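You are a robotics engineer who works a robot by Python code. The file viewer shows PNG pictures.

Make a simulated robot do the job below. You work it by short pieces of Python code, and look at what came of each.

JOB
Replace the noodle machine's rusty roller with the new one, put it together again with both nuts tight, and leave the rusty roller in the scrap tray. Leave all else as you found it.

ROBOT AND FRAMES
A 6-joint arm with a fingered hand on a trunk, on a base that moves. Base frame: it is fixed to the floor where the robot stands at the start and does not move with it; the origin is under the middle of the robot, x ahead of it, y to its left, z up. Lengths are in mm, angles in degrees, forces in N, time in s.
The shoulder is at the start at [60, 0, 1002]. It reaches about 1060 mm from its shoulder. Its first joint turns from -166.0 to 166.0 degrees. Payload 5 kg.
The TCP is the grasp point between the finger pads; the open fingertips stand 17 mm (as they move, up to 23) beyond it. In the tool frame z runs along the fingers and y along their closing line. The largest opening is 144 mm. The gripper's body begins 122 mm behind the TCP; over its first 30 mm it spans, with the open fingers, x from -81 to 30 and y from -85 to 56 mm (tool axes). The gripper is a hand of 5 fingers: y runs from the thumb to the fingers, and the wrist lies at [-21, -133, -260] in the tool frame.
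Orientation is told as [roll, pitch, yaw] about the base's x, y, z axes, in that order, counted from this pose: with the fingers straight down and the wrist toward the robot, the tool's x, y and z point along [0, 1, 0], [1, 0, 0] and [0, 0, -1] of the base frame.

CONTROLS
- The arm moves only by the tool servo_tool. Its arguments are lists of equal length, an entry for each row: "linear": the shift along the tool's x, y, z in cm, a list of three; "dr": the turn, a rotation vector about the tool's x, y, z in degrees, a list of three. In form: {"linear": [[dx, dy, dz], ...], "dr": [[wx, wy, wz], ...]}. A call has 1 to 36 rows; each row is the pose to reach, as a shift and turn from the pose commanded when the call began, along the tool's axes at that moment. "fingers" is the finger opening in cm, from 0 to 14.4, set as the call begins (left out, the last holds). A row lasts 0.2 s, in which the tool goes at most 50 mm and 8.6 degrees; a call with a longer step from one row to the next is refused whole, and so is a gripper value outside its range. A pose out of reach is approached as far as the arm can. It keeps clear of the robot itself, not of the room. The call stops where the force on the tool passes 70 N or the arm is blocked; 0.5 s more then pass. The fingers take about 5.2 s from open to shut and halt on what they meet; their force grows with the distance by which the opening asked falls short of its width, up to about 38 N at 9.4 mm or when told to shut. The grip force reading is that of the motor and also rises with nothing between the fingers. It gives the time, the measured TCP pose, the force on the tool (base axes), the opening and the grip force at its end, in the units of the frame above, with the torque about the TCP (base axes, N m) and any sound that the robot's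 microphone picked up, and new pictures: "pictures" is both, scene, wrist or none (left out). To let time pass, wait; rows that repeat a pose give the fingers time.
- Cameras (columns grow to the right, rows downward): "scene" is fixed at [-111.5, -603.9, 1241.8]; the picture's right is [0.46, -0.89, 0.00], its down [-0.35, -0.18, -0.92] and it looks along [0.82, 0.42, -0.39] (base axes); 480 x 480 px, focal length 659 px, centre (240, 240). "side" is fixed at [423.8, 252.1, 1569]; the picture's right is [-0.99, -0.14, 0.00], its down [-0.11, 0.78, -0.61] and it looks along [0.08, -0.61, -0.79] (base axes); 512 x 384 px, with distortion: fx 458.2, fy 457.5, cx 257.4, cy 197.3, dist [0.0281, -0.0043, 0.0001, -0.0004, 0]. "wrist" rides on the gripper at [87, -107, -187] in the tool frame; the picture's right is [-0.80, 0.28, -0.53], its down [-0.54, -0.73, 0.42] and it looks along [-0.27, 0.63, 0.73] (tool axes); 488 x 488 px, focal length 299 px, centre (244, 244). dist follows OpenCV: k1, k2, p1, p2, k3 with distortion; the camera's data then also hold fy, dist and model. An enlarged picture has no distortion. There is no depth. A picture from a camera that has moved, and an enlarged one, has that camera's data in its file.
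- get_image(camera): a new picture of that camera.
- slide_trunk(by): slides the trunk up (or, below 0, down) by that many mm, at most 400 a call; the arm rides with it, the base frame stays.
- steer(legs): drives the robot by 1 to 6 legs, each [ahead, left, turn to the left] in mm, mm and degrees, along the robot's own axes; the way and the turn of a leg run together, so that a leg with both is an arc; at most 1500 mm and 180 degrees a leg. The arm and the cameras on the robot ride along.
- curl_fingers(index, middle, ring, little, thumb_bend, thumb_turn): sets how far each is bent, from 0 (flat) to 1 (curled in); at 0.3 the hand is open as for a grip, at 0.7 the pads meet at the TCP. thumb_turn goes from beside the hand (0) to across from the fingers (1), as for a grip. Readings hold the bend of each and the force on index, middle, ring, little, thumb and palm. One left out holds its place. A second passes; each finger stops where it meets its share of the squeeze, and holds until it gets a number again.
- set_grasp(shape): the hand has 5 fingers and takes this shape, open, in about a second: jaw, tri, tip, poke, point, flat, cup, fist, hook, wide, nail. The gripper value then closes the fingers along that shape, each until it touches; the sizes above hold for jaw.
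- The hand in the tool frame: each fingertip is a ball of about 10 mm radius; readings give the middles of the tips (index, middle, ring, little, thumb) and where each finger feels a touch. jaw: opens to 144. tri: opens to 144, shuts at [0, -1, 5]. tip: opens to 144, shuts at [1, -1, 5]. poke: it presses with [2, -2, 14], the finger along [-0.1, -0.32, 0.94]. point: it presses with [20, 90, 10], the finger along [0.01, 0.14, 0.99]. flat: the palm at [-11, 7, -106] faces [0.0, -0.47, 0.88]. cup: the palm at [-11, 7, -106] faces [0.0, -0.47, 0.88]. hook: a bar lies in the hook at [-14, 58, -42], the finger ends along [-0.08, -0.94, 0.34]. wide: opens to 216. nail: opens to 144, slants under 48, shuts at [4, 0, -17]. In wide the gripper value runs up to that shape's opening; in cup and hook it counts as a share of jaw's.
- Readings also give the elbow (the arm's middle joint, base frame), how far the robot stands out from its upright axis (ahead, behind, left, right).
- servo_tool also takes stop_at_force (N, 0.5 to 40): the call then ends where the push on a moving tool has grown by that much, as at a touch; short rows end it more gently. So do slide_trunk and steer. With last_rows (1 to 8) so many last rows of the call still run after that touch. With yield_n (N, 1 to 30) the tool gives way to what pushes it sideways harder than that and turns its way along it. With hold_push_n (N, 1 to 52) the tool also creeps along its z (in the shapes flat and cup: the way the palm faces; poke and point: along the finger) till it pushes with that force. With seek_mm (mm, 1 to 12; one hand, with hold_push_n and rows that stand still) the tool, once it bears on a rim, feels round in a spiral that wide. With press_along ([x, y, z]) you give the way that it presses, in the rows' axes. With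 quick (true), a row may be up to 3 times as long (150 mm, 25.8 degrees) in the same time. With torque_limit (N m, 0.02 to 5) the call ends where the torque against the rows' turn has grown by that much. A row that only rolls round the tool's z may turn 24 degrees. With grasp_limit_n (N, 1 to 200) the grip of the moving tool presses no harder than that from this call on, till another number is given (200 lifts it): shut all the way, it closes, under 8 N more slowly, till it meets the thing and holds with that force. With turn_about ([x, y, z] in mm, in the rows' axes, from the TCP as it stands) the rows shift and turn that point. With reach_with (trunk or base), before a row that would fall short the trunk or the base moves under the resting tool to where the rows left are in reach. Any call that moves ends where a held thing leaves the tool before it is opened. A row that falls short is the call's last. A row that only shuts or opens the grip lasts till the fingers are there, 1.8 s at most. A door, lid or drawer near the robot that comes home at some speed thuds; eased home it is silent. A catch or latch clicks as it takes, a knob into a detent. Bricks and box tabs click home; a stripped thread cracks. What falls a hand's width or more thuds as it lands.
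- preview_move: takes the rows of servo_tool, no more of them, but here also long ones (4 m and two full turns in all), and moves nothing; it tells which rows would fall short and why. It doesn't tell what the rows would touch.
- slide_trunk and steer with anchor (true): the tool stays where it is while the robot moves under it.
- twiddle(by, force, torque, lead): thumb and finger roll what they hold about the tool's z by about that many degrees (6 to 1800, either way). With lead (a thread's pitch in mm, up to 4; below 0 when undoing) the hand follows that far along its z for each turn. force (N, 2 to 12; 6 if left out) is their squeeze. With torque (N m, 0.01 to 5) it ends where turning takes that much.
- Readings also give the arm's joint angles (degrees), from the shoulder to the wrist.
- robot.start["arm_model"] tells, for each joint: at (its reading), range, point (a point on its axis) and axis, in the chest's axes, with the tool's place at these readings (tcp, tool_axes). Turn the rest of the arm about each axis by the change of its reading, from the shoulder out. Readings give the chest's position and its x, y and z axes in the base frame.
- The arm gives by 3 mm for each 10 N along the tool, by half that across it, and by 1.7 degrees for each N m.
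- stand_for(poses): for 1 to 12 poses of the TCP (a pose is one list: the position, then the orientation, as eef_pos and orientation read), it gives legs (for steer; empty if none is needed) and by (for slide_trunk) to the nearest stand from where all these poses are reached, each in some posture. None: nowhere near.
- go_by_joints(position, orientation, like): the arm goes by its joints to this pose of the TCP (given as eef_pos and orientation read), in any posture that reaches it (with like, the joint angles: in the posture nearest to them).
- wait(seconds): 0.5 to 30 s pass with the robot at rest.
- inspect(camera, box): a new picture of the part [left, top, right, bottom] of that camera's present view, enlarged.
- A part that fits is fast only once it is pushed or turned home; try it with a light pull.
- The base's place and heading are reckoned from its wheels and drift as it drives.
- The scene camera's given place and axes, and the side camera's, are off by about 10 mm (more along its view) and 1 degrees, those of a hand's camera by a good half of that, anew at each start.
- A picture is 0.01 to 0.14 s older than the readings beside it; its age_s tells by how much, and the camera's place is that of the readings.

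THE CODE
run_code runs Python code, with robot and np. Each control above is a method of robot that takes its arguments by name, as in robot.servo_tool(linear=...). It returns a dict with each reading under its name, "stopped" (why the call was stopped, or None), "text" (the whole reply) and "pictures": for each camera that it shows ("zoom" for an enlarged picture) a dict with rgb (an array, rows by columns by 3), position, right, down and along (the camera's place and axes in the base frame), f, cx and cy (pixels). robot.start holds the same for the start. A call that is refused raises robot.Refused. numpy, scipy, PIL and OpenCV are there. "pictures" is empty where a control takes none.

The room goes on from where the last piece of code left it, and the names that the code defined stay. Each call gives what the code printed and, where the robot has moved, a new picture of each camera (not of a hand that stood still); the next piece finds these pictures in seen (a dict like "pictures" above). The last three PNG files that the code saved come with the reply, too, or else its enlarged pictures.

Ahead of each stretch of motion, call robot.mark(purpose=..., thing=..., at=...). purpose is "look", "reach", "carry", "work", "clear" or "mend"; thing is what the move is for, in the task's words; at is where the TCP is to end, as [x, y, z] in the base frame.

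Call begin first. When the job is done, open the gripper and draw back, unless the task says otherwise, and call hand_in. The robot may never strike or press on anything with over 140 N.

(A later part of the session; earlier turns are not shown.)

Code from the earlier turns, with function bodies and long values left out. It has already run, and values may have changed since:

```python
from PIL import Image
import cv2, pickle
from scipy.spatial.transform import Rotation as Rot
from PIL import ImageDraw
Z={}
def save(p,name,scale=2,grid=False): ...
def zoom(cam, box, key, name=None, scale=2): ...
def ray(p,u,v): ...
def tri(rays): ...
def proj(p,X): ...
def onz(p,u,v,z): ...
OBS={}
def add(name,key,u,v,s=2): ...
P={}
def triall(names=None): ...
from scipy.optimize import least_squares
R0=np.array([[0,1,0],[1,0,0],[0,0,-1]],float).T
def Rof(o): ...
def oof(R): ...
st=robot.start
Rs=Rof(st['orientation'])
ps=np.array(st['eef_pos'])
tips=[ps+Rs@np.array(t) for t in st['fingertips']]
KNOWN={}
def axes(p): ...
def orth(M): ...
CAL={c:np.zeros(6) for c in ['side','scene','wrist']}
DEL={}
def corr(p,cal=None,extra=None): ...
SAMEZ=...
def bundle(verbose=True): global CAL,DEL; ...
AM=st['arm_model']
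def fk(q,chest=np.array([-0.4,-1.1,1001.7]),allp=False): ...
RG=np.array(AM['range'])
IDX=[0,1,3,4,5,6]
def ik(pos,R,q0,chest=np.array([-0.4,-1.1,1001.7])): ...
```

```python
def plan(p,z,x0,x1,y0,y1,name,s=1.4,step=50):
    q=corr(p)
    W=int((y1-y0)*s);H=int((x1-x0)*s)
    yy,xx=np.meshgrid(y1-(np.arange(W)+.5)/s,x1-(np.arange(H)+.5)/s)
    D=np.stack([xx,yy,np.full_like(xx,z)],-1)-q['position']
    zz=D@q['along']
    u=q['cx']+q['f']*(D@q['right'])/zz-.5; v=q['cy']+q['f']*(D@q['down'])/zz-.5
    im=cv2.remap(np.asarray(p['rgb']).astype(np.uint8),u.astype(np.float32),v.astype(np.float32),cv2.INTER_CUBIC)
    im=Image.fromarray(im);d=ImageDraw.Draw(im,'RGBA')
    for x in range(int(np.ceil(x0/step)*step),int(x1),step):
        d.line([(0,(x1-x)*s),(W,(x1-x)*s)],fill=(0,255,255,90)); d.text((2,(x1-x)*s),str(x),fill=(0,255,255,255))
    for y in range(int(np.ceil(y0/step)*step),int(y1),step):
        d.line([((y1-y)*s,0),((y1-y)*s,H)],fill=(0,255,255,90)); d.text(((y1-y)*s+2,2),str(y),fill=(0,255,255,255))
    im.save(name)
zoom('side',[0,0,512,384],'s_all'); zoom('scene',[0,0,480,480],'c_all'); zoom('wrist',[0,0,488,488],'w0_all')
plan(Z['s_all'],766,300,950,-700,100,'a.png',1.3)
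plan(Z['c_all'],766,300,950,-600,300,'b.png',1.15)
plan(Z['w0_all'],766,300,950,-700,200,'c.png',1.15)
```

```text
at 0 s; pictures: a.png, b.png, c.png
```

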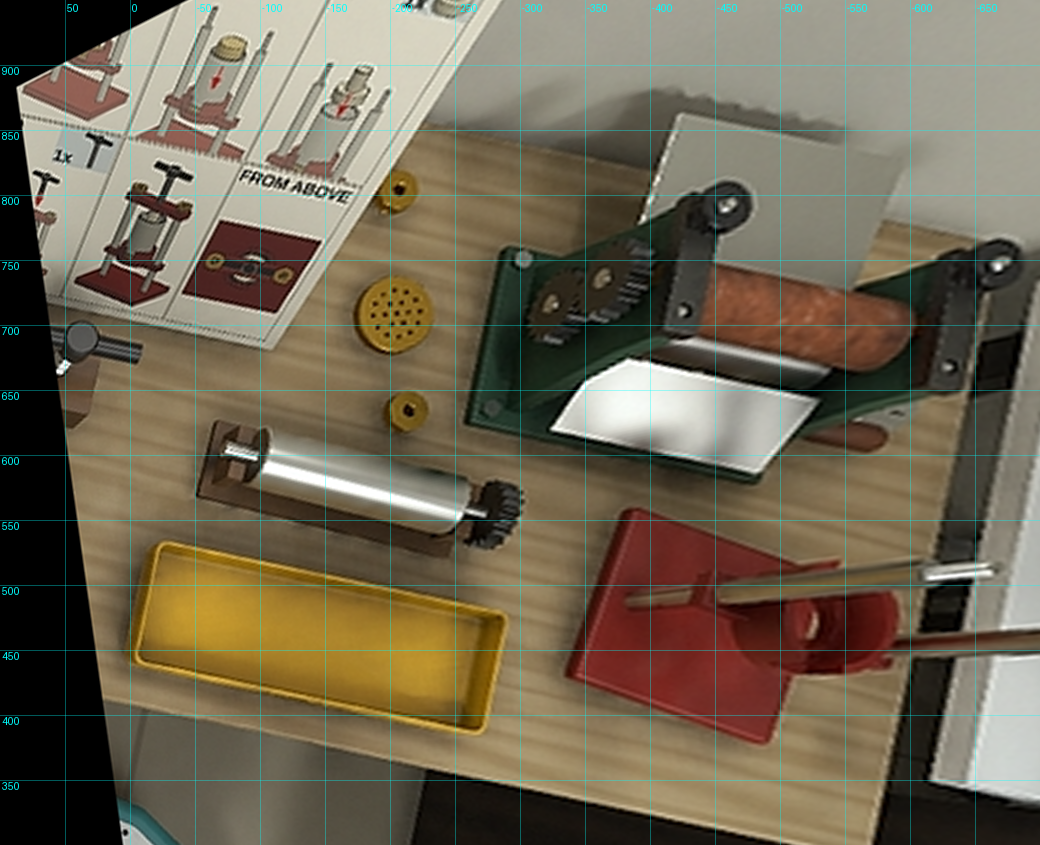

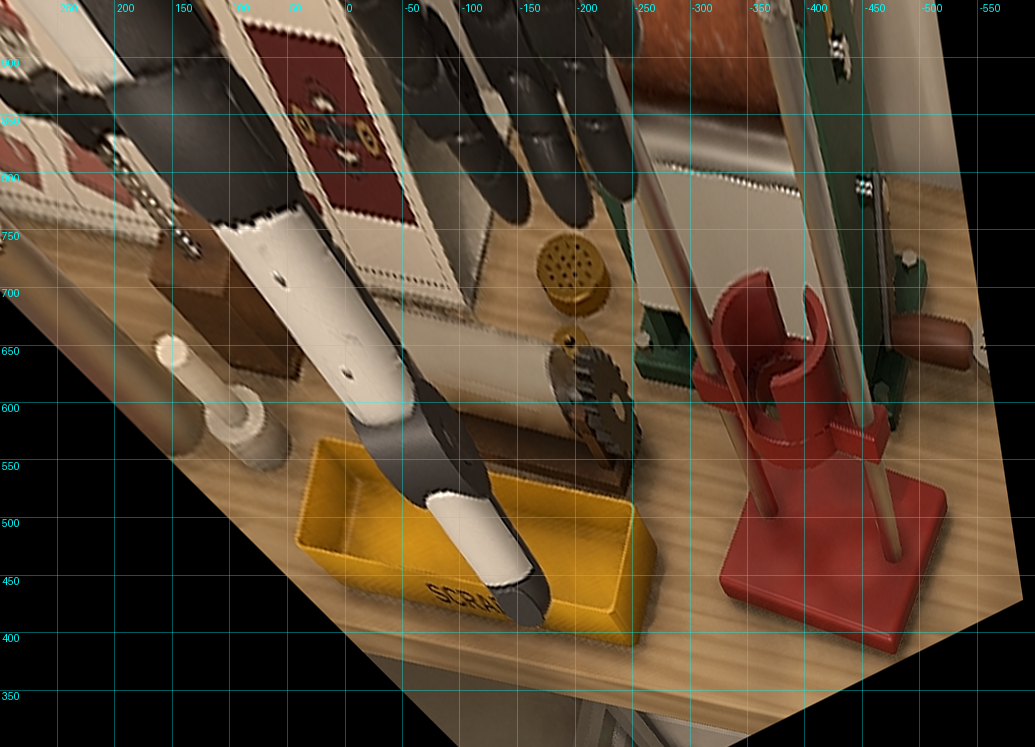

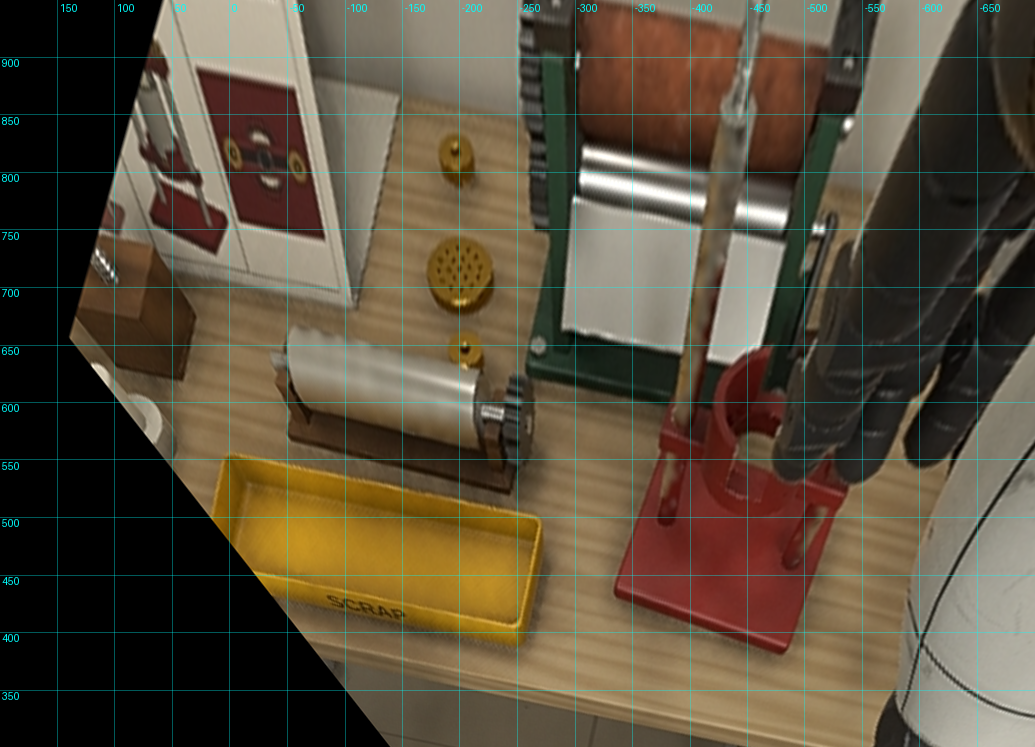

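```python
YM=-11.9
def UV(u,v,z): 
    c,s=np.cos(np.radians(YM)),np.sin(np.radians(YM)); return np.array([c*u-s*v,s*u+c*v,z],float)
def uv(X):
    c,s=np.cos(np.radians(YM)),np.sin(np.radians(YM)); return np.array([c*X[0]+s*X[1],-s*X[0]+c*X[1],X[2]])
for n in P: print(n,uv(P[n]))
q=np.array(st['joint angles'])
for nm,pos,o in [('mid',[450,-350,1090],[0,0,-6]),('nutA',P['studA'],[0,0,YM]),('nutB',P['studB'],[0,0,YM]),('roller',UV(731,-235,885),[0,0,YM]),('new',UV(588,-30,950),[0,0,YM])]:
    q,e=ik(np.array(pos,float),Rof(o),q); print(nm,q,round(e,1))
q1=q.copy()
for sgn in (1,-1):
    q=q1.copy()
    for a in range(0,181,15):
        q,e=ik(UV(588,-30,950),Rof([0,0,YM+sgn*a]),q); print(sgn*a,q,round(e,1))
    q,e=ik(UV(588,-30,801),Rof([0,0,YM+sgn*a]),q); print('down',q,round(e,1))
```

```text
studA [ 761.06 -152.1   941.02]
studB [ 761.14 -320.14  940.99]
holeA [ 701.92 -152.13  923.74]
holeB [ 701.55 -320.35  923.69]
postL [ 553.3  -268.38 1020.6 ]
boltAf [ 674.17 -133.39  780.63]
chuteAf [ 655.67 -159.59  811.91]
capAfi [ 687.94 -163.02  923.66]
capAfo [ 686.87 -142.7   923.77]
capBfo [ 687.84 -330.78  923.73]
capBfi [ 687.31 -309.26  923.8 ]
trayA [ 856.27 -159.38  872.77]
trayB [ 855.24 -313.52  872.85]
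bn1 [659.27 -73.   779.75]
bn2 [821.6  -30.5  779.74]
die [732.45 -51.4  774.09]
cardc [689.37  34.45 766.64]
cardn1 [719.19  57.75 823.26]
cardn2 [719.32 108.12 823.23]
cardr1 [703.59  47.5  797.13]
cardr2 [703.04 118.88 797.2 ]
cardr3 [734.66  46.69 850.17]
standc1 [566.14  65.88 771.25]
standc2 [ 559.62 -130.19  771.23]
newgear [ 587.09 -146.67  801.02]
redc [ 489.37 -237.62  777.12]
i0 [ 379.77 -317.31 1020.66]
m0 [ 385.81 -340.47 1019.46]
r0 [ 391.   -362.97 1024.38]
l0 [ 393.25 -384.93 1051.12]
t0 [ 221.35 -359.63 1020.83]
mid [ 54.43  -2.01   0.    98.39  11.15  71.71 -78.13] 0.0
nutA [ 29.95  27.45   0.    81.55   7.12  42.72 -40.38] 0.0
nutB [ 43.74  40.64   0.    60.9    9.91  56.82 -58.66] 0.0
roller [ 38.36  30.78   0.    84.63  18.55  39.44 -56.26] 0.0
new [ 20.98  -3.72   0.   120.11   3.83  31.83 -26.01] 0.0
0 [ 20.98  -3.72   0.   120.11   3.83  31.83 -26.01] 0.0
15 [ 25.34  -1.13   0.   117.36  20.53  39.64 -59.81] 0.0
30 [ 28.56   2.84   0.   112.93  25.58  51.29 -84.01] 0.0
45 [  30.48    7.69    0.    107.18   24.05   64.01 -102.49] 0.0
60 [  31.15   13.      0.    100.49   19.08   76.82 -118.18] 0.0
75 [  30.78   18.41    0.     93.24   12.06   89.5  -132.74] 0.0
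90 [  29.55   23.68    0.     85.79    3.49  102.01 -147.24] 0.0
105 [  27.68   28.59    0.     78.55   -6.57  114.35 -162.47] 0.0
120 [  24.44   30.6     0.     74.9   -15.34  120.34 -172.  ] 15.9
135 [  19.62   28.34    0.     77.38  -20.2   116.1  -172.  ] 53.2
150 [  14.36   25.35    0.     81.76  -25.43  110.32 -172.  ] 87.9
165 [   8.68   21.9     0.     87.93  -31.54  103.31 -172.  ] 119.0
180 [   2.91   18.22    0.     95.79  -38.84   95.37 -172.  ] 145.4
down [   4.08   31.45    0.     97.83  -34.84   82.84 -172.  ] 117.4
0 [ 20.98  -3.72   0.   120.11   3.83  31.83 -26.01] 0.0
-15 [ 15.97  -4.52   0.   120.92 -22.31  32.23  13.08] 0.0
-30 [ 11.02  -3.38   0.   119.73 -42.91  40.83  42.39] 0.0
-45 [  6.84  -0.5    0.   116.64 -54.2   53.23  60.09] 0.0
-60 [  3.86   3.67   0.   111.94 -60.    66.56  71.19] 0.0
-75 [  2.18   8.63   0.   105.99 -63.1   79.76  78.8 ] 0.0
-90 [  1.71  13.98   0.    99.16 -64.94  92.58  84.43] 0.0
-105 [  2.25  19.39   0.    91.85 -66.3  105.02  88.85] 0.0
-120 [  3.61  24.61   0.    84.42 -67.58 117.13  92.53] 0.0
-135 [  5.58  29.43   0.    77.26 -68.93 128.86  95.86] 0.0
-150 [  8.    33.61   0.    70.83 -70.16 139.96  99.3 ] 0.0
-165 [ 10.74  36.88   0.    65.66 -70.5  149.61 103.75] 0.0
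-180 [ 13.68  38.96   0.    62.33 -67.9  155.72 111.33] 0.0
down [ 13.67  46.1    0.    71.82 -43.66 122.91 135.8 ] 0.0
at 0 s; pictures: none, as the robot has not moved
```

```python
from scipy.interpolate import PchipInterpolator, CubicSpline
from scipy.spatial.transform import Slerp
LAST=dict(robot.start)
def show(r,full=False):
    if full: print(r['text']); return
    print('t',r['time'],'pos',r['eef_pos'],'uv',uv(r['eef_pos']),'ori',r['orientation'],'F',r['wrist_force'],'M',r['moment'],'w',r['width'],'g',r['grip_force'],'ff',r['finger forces'],'stopped',r['stopped'])
def upd(r,full=False):
    global LAST
    LAST=r; show(r,full); return r
def cur(): return np.array(LAST['eef_pos'],float),Rof(LAST['orientation'])
def path(wps,vmax=38,wmax=7.0,minrows=2,start=None):
    p0,Rc=start or cur()
    Ps=[p0]+[np.array(w[0],float) for w in wps]
    Rs_=[Rc]+[(Rof(w[1]) if np.ndim(w[1])==1 else w[1]) for w in wps]
    d=[max(np.linalg.norm(Ps[i+1]-Ps[i])/vmax,np.degrees(Rot.from_matrix(Rs_[i].T@Rs_[i+1]).magnitude())/wmax,1e-3) for i in range(len(wps))]
    s=np.concatenate([[0],np.cumsum(d)])
    fp=PchipInterpolator(s,np.array(Ps)); fr=Slerp(s,Rot.from_matrix(np.array(Rs_)))
    n=max(minrows,int(np.ceil(s[-1]+ (2 if s[-1]>1 else 1))))
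    while True:
        w=np.minimum(1,np.minimum(np.arange(1,n+1),np.arange(n,0,-1))/3.0)
        t=np.clip(np.cumsum(w)/w.sum()*s[-1],0,s[-1])
        pp=fp(t); rr=fr(t).as_matrix()
        dp=np.linalg.norm(np.diff(np.vstack([p0,pp]),axis=0),axis=1).max()
        ra=np.concatenate([[Rc],rr]); dr=max(np.degrees(Rot.from_matrix(ra[i].T@ra[i+1]).magnitude()) for i in range(n))
        if dp<48 and dr<8.2: break
        n+=1
    return list(zip(pp,rr))
def rows(poses,base=None):
    p0,Rc=base or cur()
    return dict(linear=[[float(x) for x in Rc.T@(p-p0)/10] for p,R in poses], dr=[[float(x) for x in np.degrees(Rot.from_matrix(Rc.T@R).as_rotvec())] for p,R in poses])
def go(wps,vmax=38,wmax=7.0,minrows=2,full=False,**kw):
    ps_=path(wps,vmax,wmax,minrows)
    assert len(ps_)<=36,len(ps_)
    return upd(robot.servo_tool(**rows(ps_),**kw),full)
def prev(wps,**kw):
    r=robot.preview_move(**rows(path(wps,**kw))); print(r['text'])
def tipsw(r=None):
    r=r or LAST; R=Rof(r['orientation']); return np.array(r['eef_pos'])+np.array(r['fingertips'])@R.T
wps=[([390,-345,1075],[0,0,-5]),([570,-312,1070],[0,0,-10]),(P['studA']+[0,0,55],[0,0,YM])]
prev(wps)
robot.mark(purpose='reach',thing='left nut',at=[float(x) for x in P['studA']])
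upd(robot.set_grasp(shape='tip'),True)
go(wps,fingers=5.5,full=True)
```

```text
every row is in reach
fingertips at the last pose, as now bent (base frame): [[794.0, -313.0, 991.0], [790.0, -338.0, 990.0], [786.0, -361.0, 996.0], [778.0, -382.0, 1022.0], [632.0, -288.0, 993.0]]
time: 0.9
eef_pos: [225.3, -397.3, 1024.9]
orientation: [0.0, 0.0, 0.0]
wrist_force: [0.0, 0.3, 0.8]
moment: [-0.02, 0.01, 0.0]
width: 140.1
grip_force: 0.1
shape: tip
bend: [0.32, 0.9, 0.94, 0.93, 0.31, 0.97]
finger forces: [0.0, 0.1, 0.1, 0.0, 0.0, 0.1]
fingertips: [[0.9, 75.6, 6.1], [-12.4, -5.2, -59.7], [-36.9, -10.0, -75.5], [-52.3, -13.2, -81.6], [-0.2, -83.1, 2.0]]
joint angles: [85.7, -4.3, 0.0, 110.0, 12.2, 89.2, -122.5]
elbow: [60.9, -10.6, 1357.8]
trunk travel left (down, up): [-411.0, 179.0]
robot x, y, heading: [-2.4, 0.4, 0.4]
stands out: [319.0, 319.0, 319.0, 485.0]
chest position: [-0.4, -1.0, 1001.7]
chest axes: [[1.0, 0.0, 0.0002], [0.0, 1.0, 0.0005], [-0.0002, -0.0005, 1.0]]
time: 5.3
eef_pos: [714.3, -304.2, 995.2]
orientation: [0.0, 0.1, -12.0]
wrist_force: [1.1, 0.6, -0.4]
moment: [-0.01, -0.01, -0.03]
width: 52.0
grip_force: 0.1
shape: tip
bend: [0.54, 0.93, 0.95, 0.96, 0.56, 1.0]
finger forces: [0.1, 0.0, 0.1, 0.0, 0.0, 0.1]
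fingertips: [[-0.3, 37.1, 6.8], [-13.6, -6.3, -67.8], [-34.8, -10.0, -79.0], [-51.9, -11.8, -88.1], [0.5, -39.4, 4.9]]
joint angles: [29.9, 25.5, 0.0, 76.6, 2.3, 50.6, -39.3]
elbow: [224.2, -92.7, 1304.4]
joints allow a turn about the tool's z of: [100.0, -60.0]
trunk travel left (down, up): [-411.0, 179.0]
robot x, y, heading: [-2.4, 0.4, 0.4]
stands out: [786.0, 319.0, 319.0, 399.0]
chest position: [1.5, 0.3, 1002.3]
chest axes: [[1.0, 0.0, -0.0012], [0.0, 1.0, 0.0005], [0.0012, -0.0005, 1.0]]
at 5 s; pictures: scene, wrist, side
```

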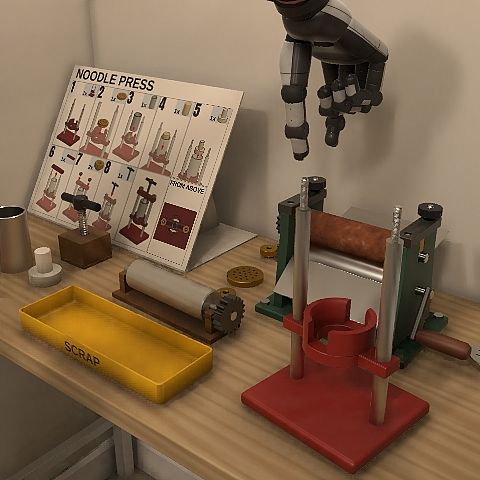

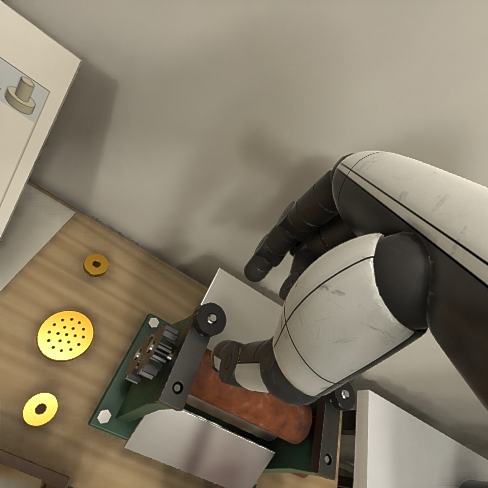

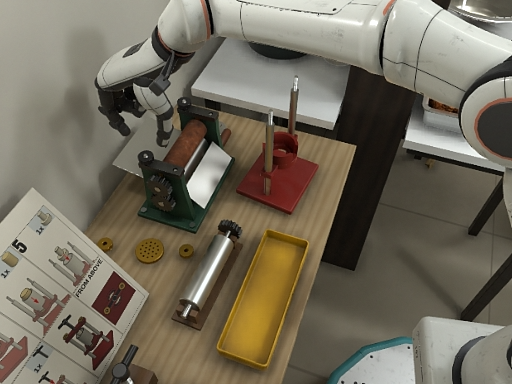

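```python
zoom('wrist',[80,280,250,450],'w1_a','a.png')
zoom('wrist',[250,358,380,488],'w1_b','b.png')
zoom('wrist',[0,240,200,440],'w1_c','c.png')
T1=tipsw(); print(T1)
```

```text
[[ 750.52 -312.2   988.34]
 [ 705.43 -316.22 1063.01]
 [ 697.42 -336.19 1074.22]
 [ 692.12 -352.54 1083.32]
 [ 675.86 -295.52  990.37]]
at 5 s; pictures: a.png, b.png, c.png
```

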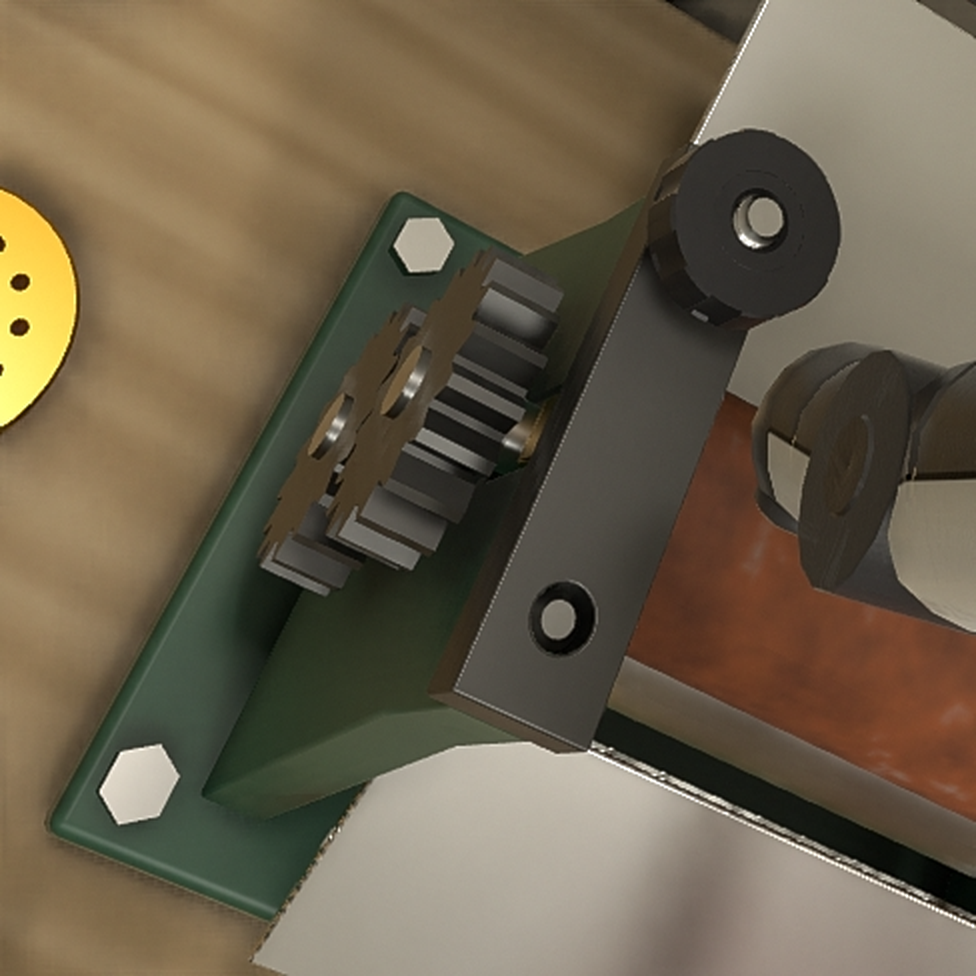

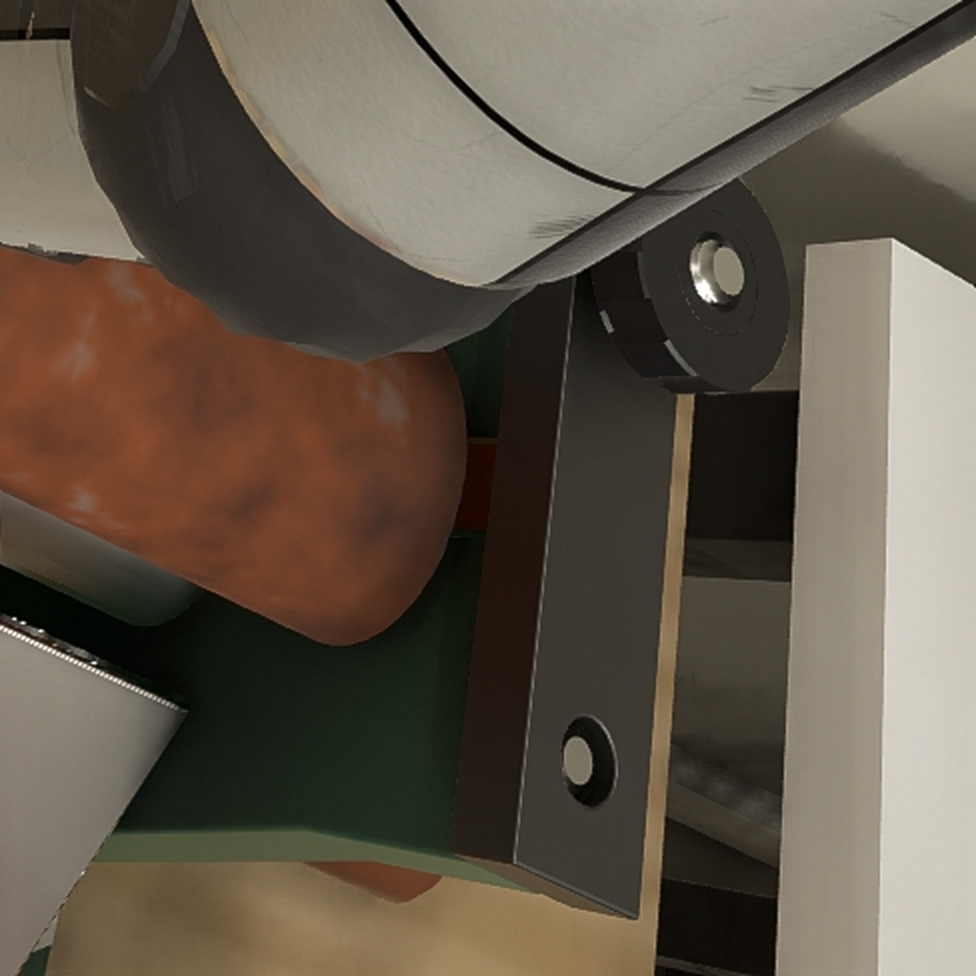

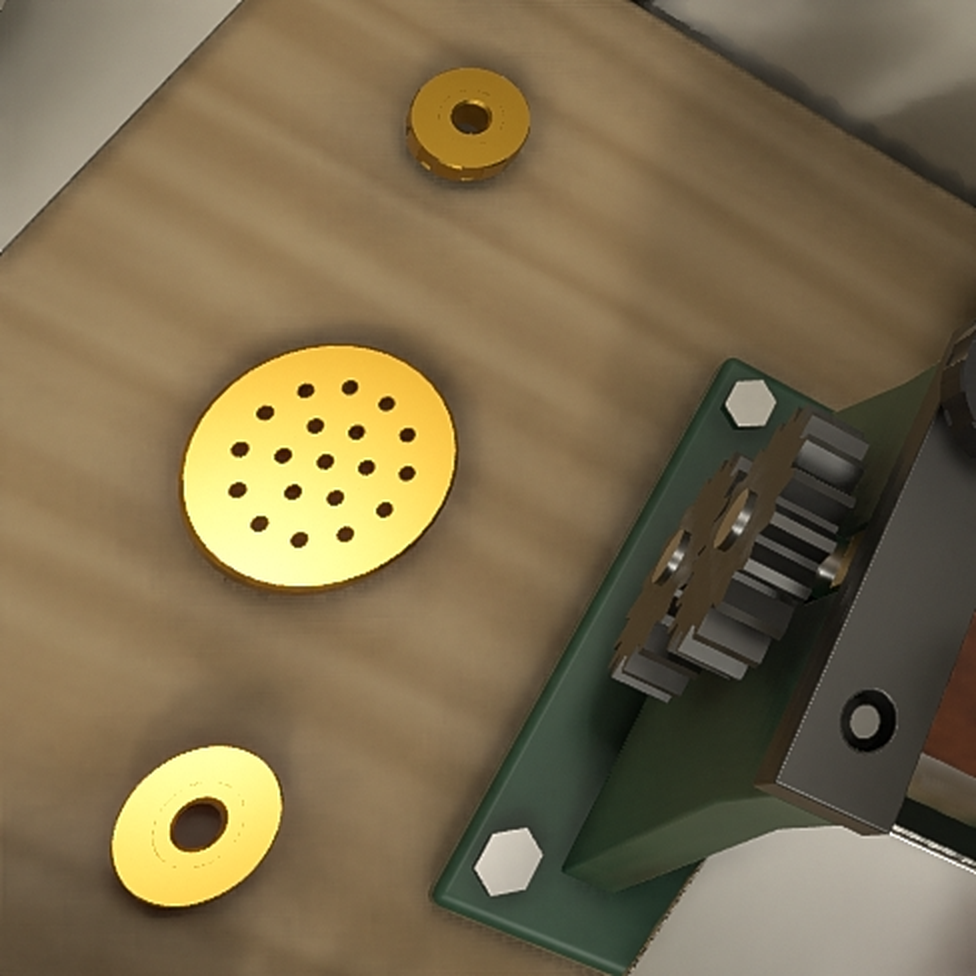

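```python
zoom('side',[90,95,210,185],'s_1','a.png')
zoom('scene',[260,110,370,220],'c_1','b.png')
zoom('scene',[385,195,465,275],'c_1b','c.png')
```

```text
at 5 s; pictures: a.png, b.png, c.png
```

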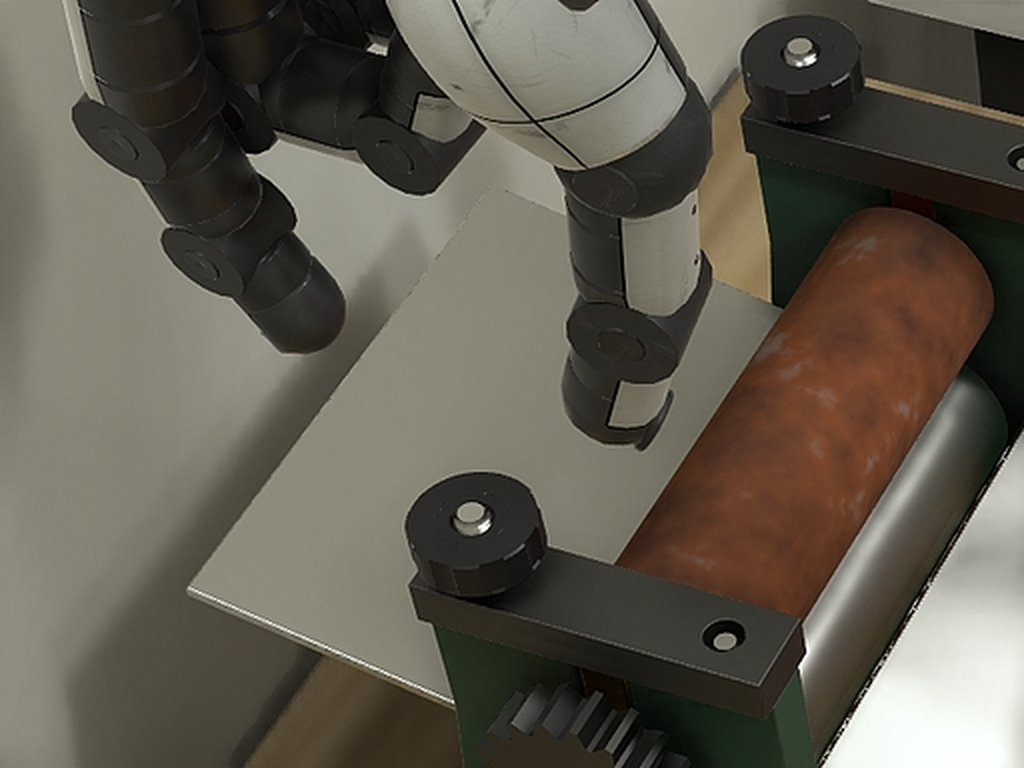

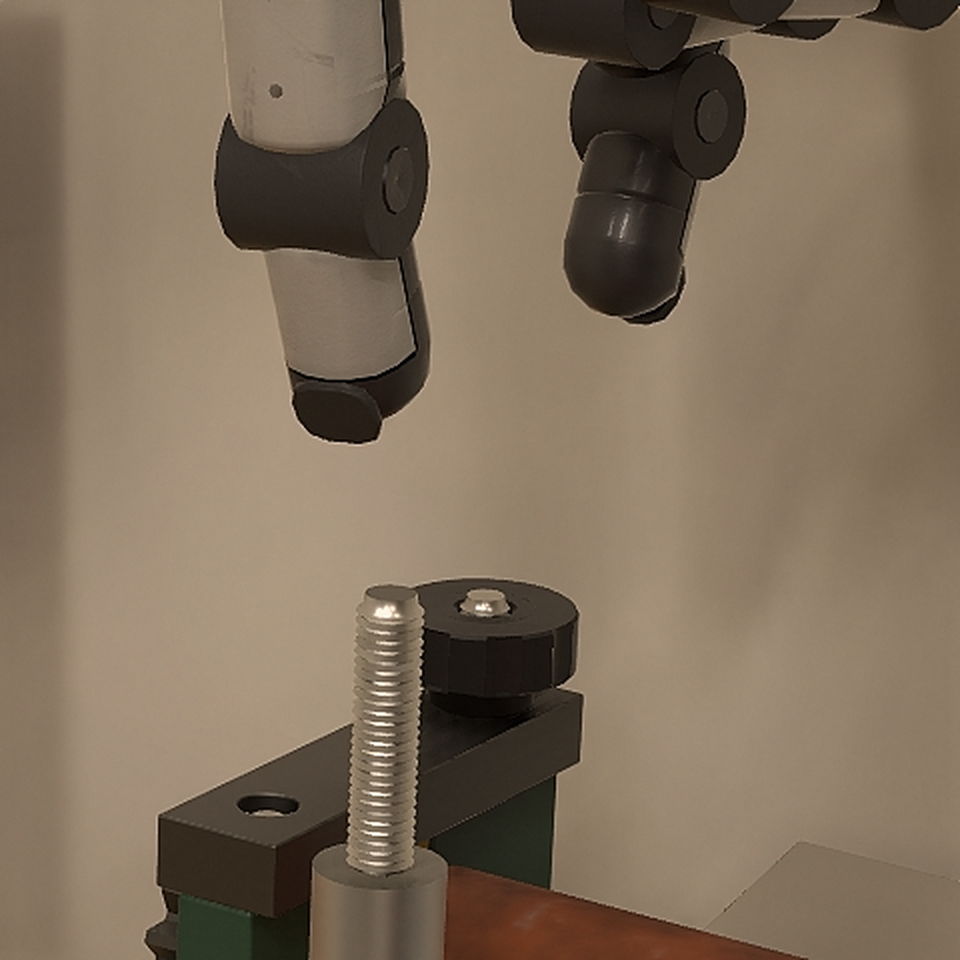

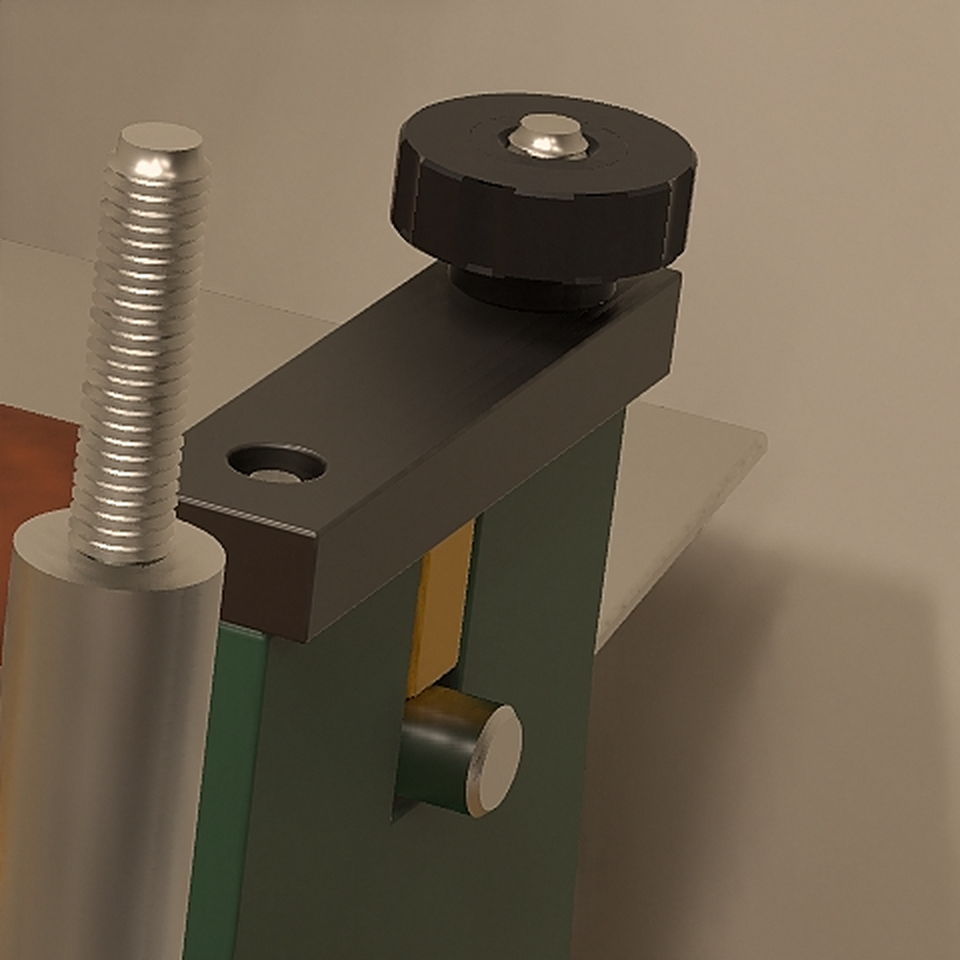

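```python
add('studA','w1_a',765,217); add('studA','s_1',470,512); add('studA','c_1',485,595)
add('studB','w1_b',728,270); add('studB','s_1',800,46); add('studB','c_1b',550,124)
add('holeA','w1_a',563,618); add('holeA','s_1',724,635); add('holeA','c_1',268,804)
add('holeB','w1_b',589,761); add('holeB','c_1b',277,463)
add('pinA','w1_a',559,620); add('pinA','s_1',725,641)
add('pinB','w1_b',578,760); add('pinB','s_m',639,145)
add('capAfo','w1_a',453,690); add('capAfo','s_1',763,686); add('capAfo','c_1',159,816)
add('capAfi','w1_a',589,751); add('capAfi','s_1',802,619); add('capAfi','c_1',276,848)
add('capAbo','s_1',410,582); add('capAbo','w1_a',681,148)
add('capAbi','c_1',583,694); add('capAbi','w0_m',528,191)
add('capAfo_l','s_1',767,718); add('capAfo_l','c_1',157,885); add('capAfo_l','w1_a',428,692)
add('capBfo','w1_b',638,917); add('capBfo','c_1b',317,534)
add('capBfi','w1_b',516,863)
add('boltAf','w1_a',139,784); add('boltAf','c_r',135,270)
add('boltAb','w1_a',423,244); add('boltAb','s_m',306,616)
add('chuteAf','w1_a',252,962)
add('bn1','w1_c',198,824); add('bn2','w1_c',470,117); add('die','w1_c',325,461); add('die','c_h',270,863)
add('trayA','s_1',187,591); add('trayA','c_1',799,841)
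add('postL','c_1',391,593)
add('oldgear','w1_a',400,381); add('oldgear','s_m',374,516)
add('lowgear','w1_a',327,426); add('lowgear','s_m',393,589)
KNOWN['i1']=(T1[0],1.0); KNOWN['t1']=(T1[4],1.2)
add('i1','s_1',303,310); add('i1','c_1',622,259); add('t1','s_1',612,395); add('t1','c_1',360,353)
del OBS['capAbi']; del OBS['redc']
SAMEZ[1].append('capAbo'); SAMEZ.append(['pinA','pinB']); SAMEZ.append(['boltAf','boltAb'])
bundle()
for n in ['studA','studB','holeA','holeB','pinA','pinB','capAfo','capAfi','capAbo','capAfo_l','capBfo','capBfi','oldgear','lowgear','newgear','boltAf','boltAb']: print(n,uv(P[n]))
```

```text
cost 47.78815974206128 {'side': array([ -6.91,   4.13, -16.21,   0.53,   0.26,  -0.36]), 'scene': array([ 2.93,  5.26,  6.22, -1.02,  0.1 ,  0.27]), 'wrist': array([-0.98,  1.29,  0.46,  0.23, -0.15,  0.4 ])} {'w0': array([ 0.14,  0.03, -0.09,  0.01, -0.  , -0.03]), 'w1': array([-0.15, -0.02,  0.09, -0.  , -0.01,  0.05])}
studA [ 718.54 -302.98  940.36] sd [0.84 0.73 0.73] maxres 0.7 
studB [ 683.36 -468.8   940.31] sd [0.84 0.74 0.73] maxres 0.6 
holeA [ 659.92 -290.67  922.49] sd [0.81 0.69 0.69] maxres 0.5 
holeB [ 624.86 -456.6   922.36] sd [0.82 0.7  0.69] maxres 0.7 
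postL [ 489.77 -374.91 1020.3 ] sd [0.91 0.65 0.69] maxres 0.7 
boltAf [ 636.39 -266.01  778.31] sd [0.94 0.77 0.92] maxres 0.5 
chuteAf [ 612.13 -288.27  810.11] sd [0.89 0.76 0.97] maxres 0.5 
capAfi [ 644.17 -298.58  922.25] sd [0.8  0.68 0.69] maxres 0.9 
capAfo [ 648.32 -277.61  922.33] sd [0.81 0.69 0.69] maxres 2.1 
capBfo [ 609.36 -464.21  922.32] sd [0.82 0.69 0.69] maxres 0.6 
capBfi [ 613.5  -443.33  922.45] sd [0.81 0.75 0.71] maxres 1.0 
trayA [ 810.71 -329.43  871.26] sd [1.06 0.82 0.89] maxres 0.4 
trayB [ 777.69 -481.23  871.39] sd [1.29 0.93 0.92] maxres 1.0 
bn1 [ 634.85 -203.39  777.07] sd [0.97 0.82 0.98] maxres 0.5 
bn2 [ 803.34 -195.27  777.08] sd [1.23 0.93 1.01] maxres 0.2 
die [ 710.92 -197.2   771.28] sd [1.05 0.85 1.01] maxres 0.8 
cardc [ 686.18 -103.77  764.21] sd [1.35 1.01 1.23] maxres 1.6 
cardn1 [720.46 -86.91 821.33] sd [1.22 0.95 0.99] maxres 0.2 
cardn2 [731.03 -37.19 821.32] sd [1.26 0.99 0.99] maxres 0.4 
cardr1 [702.93 -93.79 794.95] sd [1.26 0.96 1.05] maxres 0.7 
cardr2 [717.19 -23.22 795.01] sd [1.28 1.03 1.06] maxres 1.6 
cardr3 [ 733.45 -101.02  848.49] sd [1.23 0.94 1.05] maxres 0.8 
standc1 [570.95 -47.03 768.78] sd [1.2  0.99 1.02] maxres 0.2 
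standc2 [ 523.99 -239.56  768.75] sd [1.09 0.87 1.01] maxres 1.1 
newgear [ 548.33 -261.32  798.26] sd [2.03 1.01 1.67] maxres 0.4 
i0 [ 307.5  -387.73 1019.85] sd [0.95 0.76 0.78] maxres 0.4 [1.12 0.33 0.25]
m0 [ 307.16 -412.43 1019.4 ] sd [1.7  1.03 1.08] maxres 0.0 [-0.07  0.82  0.6 ]
r0 [ 307.63 -435.56 1024.34] sd [1.73 0.97 1.07] maxres 0.0 [-0.23  0.5  -0.06]
l0 [ 305.34 -457.54 1051.1 ] sd [1.78 0.94 1.03] maxres 0.0 [0.04 0.52 0.5 ]
t0 [ 142.28 -397.34 1020.15] sd [1.09 0.99 0.97] maxres 0.3 [-0.02  0.21 -2.45]
pinA [ 659.87 -290.99  920.14] sd [0.83 0.85 1.2 ] maxres 0.7 
pinB [ 624.82 -456.88  920.12] sd [0.82 1.29 1.22] maxres 0.3 
capAbo [ 732.84 -294.06  922.44] sd [0.91 0.81 0.71] maxres 3.6 
capAfo_l [ 648.65 -277.47  910.99] sd [0.82 0.7  0.72] maxres 0.6 
boltAb [ 749.75 -289.58  778.32] sd [1.09 0.89 0.96] maxres 0.2 
oldgear [ 694.61 -268.02  884.  ] sd [0.95 0.89 1.74] maxres 0.7 
lowgear [ 694.9  -268.55  835.84] sd [0.99 0.91 1.85] maxres 0.6 
i1 [ 749.55 -312.22  988.82] sd [0.81 0.73 0.72] maxres 0.7 [-0.97 -0.02  0.49]
t1 [ 676.61 -296.43  990.16] sd [0.79 0.7  0.68] maxres 0.8 [ 0.75 -0.91 -0.21]
studA [ 765.58 -148.3   940.36]
studB [ 765.34 -317.81  940.31]
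holeA [ 705.68 -148.35  922.49]
holeB [ 705.59 -317.93  922.36]
pinA [ 705.7  -148.67  920.14]
pinB [ 705.6  -318.22  920.12]
capAfo [ 691.63 -137.96  922.33]
capAfi [ 691.89 -159.33  922.25]
capAbo [ 777.73 -136.62  922.44]
capAfo_l [ 691.92 -137.76  910.99]
capBfo [ 691.98 -328.58  922.32]
capBfi [ 691.73 -307.29  922.45]
oldgear [ 734.95 -119.03  884.  ]
lowgear [ 735.34 -119.49  835.84]
newgear [ 590.43 -142.64  798.26]
boltAf [ 677.57 -129.07  778.31]
boltAb [ 793.35 -128.76  778.32]
at 5 s; pictures: none, as the robot has not moved
```

```python
def ti(r=None):
    r=r or LAST; T=tipsw(r); print('tips tool',r['fingertips'][0],r['fingertips'][4],'uv',uv(T[0]),uv(T[4]))
gA=UV(766.2,-148.3,941.4)
robot.mark(purpose='reach',thing='left nut',at=[float(x) for x in gA])
go([(gA,[0,0,YM])],vmax=16,fingers=4.0); ti()
zoom('side',[90,95,210,185],'s_2','a.png')
zoom('scene',[260,120,370,230],'c_2','b.png')
zoom('wrist',[170,230,320,380],'w2_a','c.png')
```

```text
t 6.9 pos [718.0, -303.9, 941.6] uv [ 765.23 -149.31  941.6 ] ori [0.0, 0.1, -12.0] F [0.4, 0.5, -0.3] M [0.02, -0.01, 0.0] w 36.0 g 0.0 ff [0.0, 0.0, 0.1, 0.0, 0.0, 0.0] stopped None
tips tool [-0.5, 30.0, 5.8] [0.6, -30.7, 4.7] uv [ 795.22 -149.87  935.75] [ 734.53 -148.66  936.95]
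at 7 s; pictures: scene, wrist, side, a.png, b.png, c.png
```

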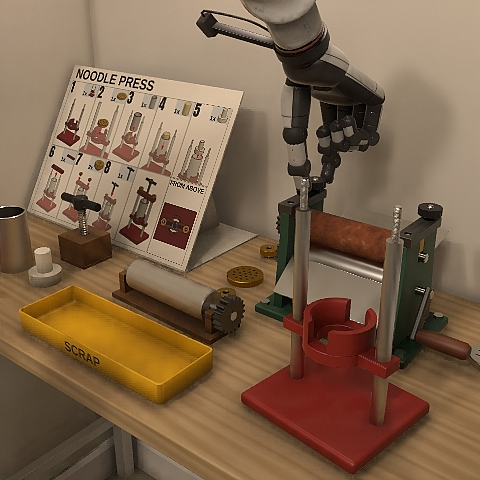

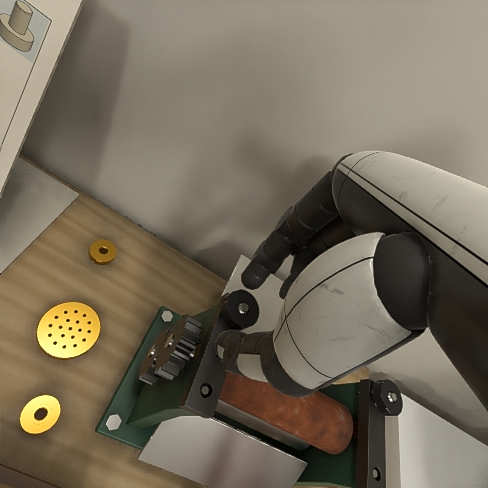

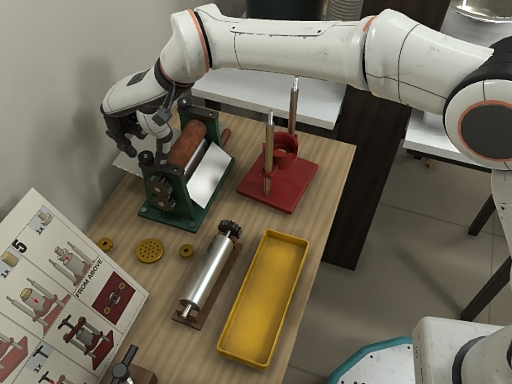

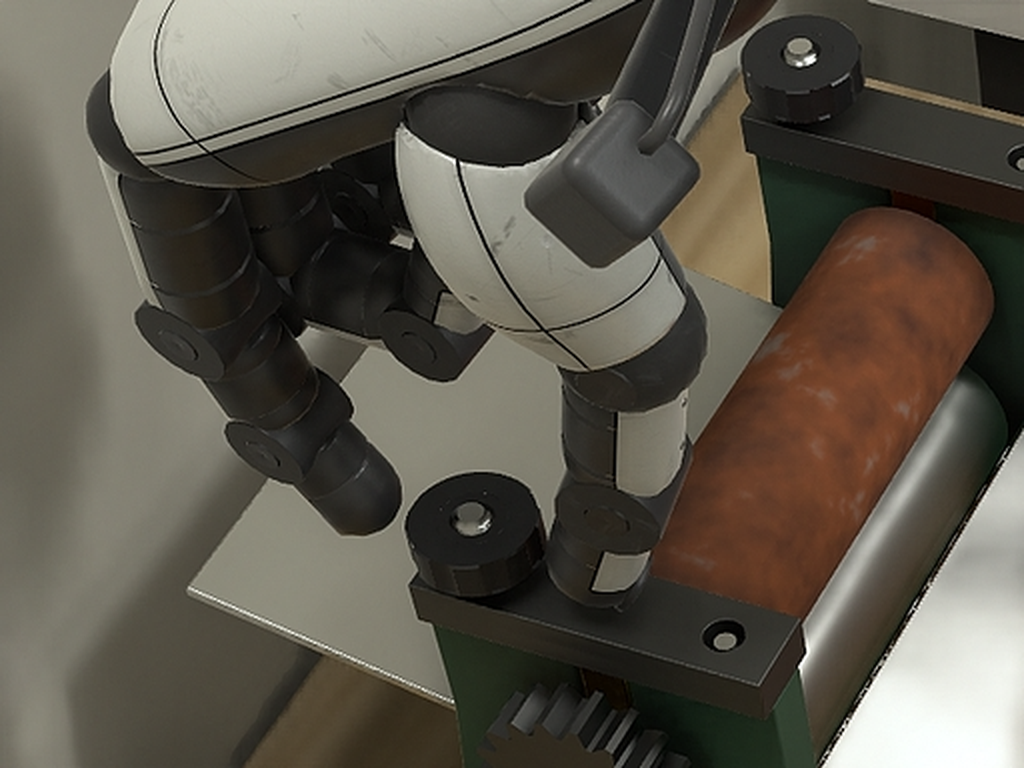

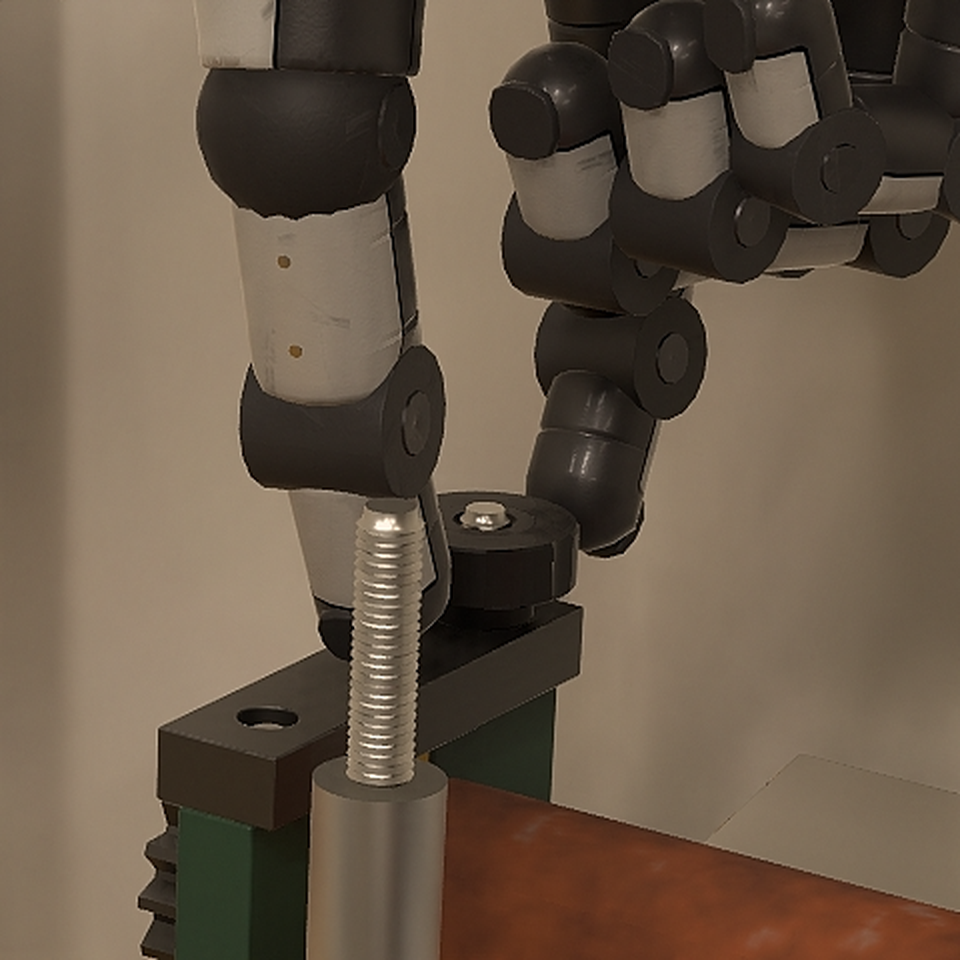

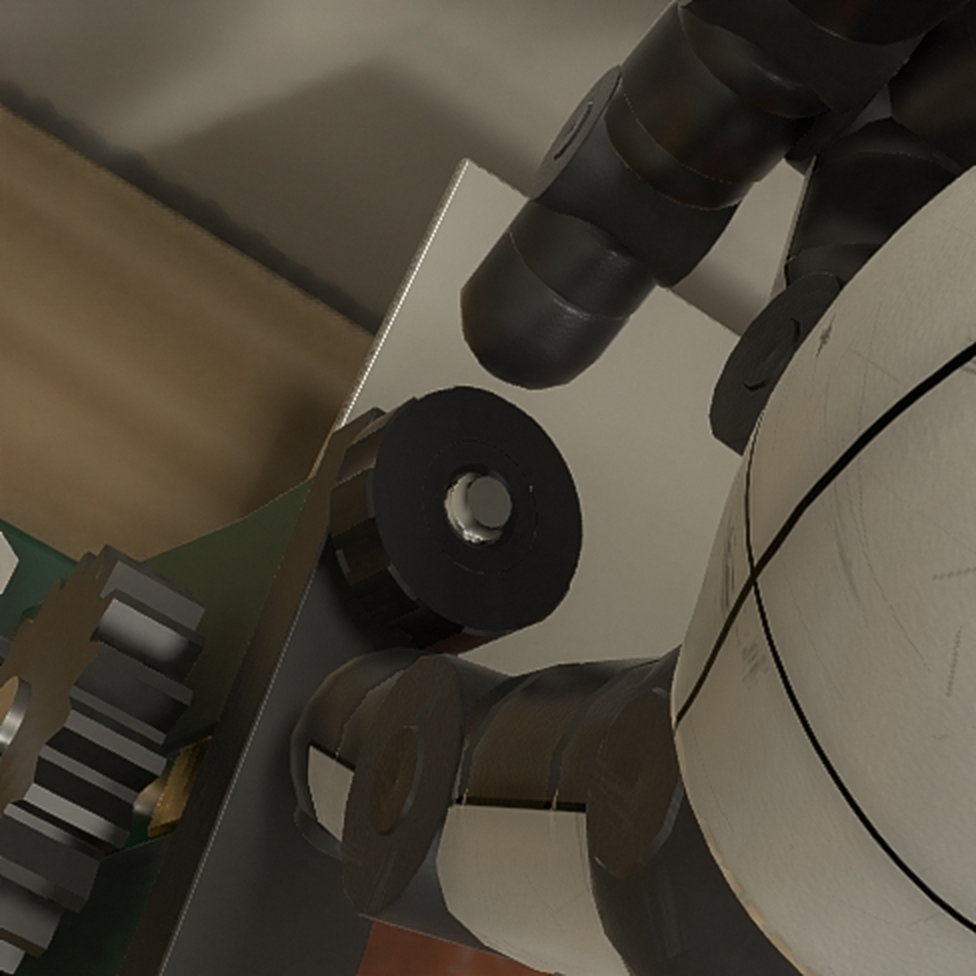

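```python
add('studA','w2_a',489,501); add('trayA','w2_a',466,158)
print(uv(onz(corr(Z['w2_a']),489/2,501/2,940.36)))
robot.mark(purpose='work',thing='left nut',at=[float(x) for x in gA+[0,0,18]])
r=upd(robot.twiddle(by=-720,force=8,torque=1.0,lead=-1.5),True); ti()
zoom('side',[90,95,210,185],'s_3','a.png')
zoom('scene',[260,120,370,230],'c_3','b.png')
zoom('wrist',[170,230,320,380],'w3_a','c.png')
```

```text
[ 765.14 -149.46  940.36]
time: 69.3
eef_pos: [716.8, -304.2, 945.3]
orientation: [-1.0, -0.6, 33.3]
wrist_force: [0.4, 0.0, -0.3]
mean force: [-0.07, 0.56, -0.2]
moment: [0.02, 0.03, 0.04]
width: 35.0
grip_force: 0.1
shape: tip
bend: [0.59, 0.94, 0.96, 0.97, 0.6, 1.0]
finger forces: [0.0, 0.1, 0.1, 0.1, 0.0, 0.0]
fingertips: [[0.4, 27.8, 6.1], [-11.7, -5.2, -68.4], [-35.8, -8.7, -79.6], [-52.6, -10.5, -88.2], [0.6, -28.4, 3.7]]
joint angles: [35.4, 41.9, 0.0, 58.3, 14.5, 80.6, -102.9]
elbow: [275.0, -152.5, 1237.0]
trunk travel left (down, up): [-411.0, 179.0]
robot x, y, heading: [-2.4, 0.4, 0.4]
stands out: [791.0, 319.0, 319.0, 451.0]
chest position: [1.7, 0.1, 1002.3]
chest axes: [[1.0, 0.0, -0.0014], [0.0, 1.0, 0.0007], [0.0014, -0.0007, 1.0]]
fingers rolled: -406.0
strokes: 6
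tips tool [0.4, 27.8, 6.1] [0.6, -28.4, 3.7] uv [ 783.55 -129.88  939.49] [ 743.76 -169.6   941.29]
at 69 s; pictures: scene, wrist, side, a.png, b.png, c.png
```

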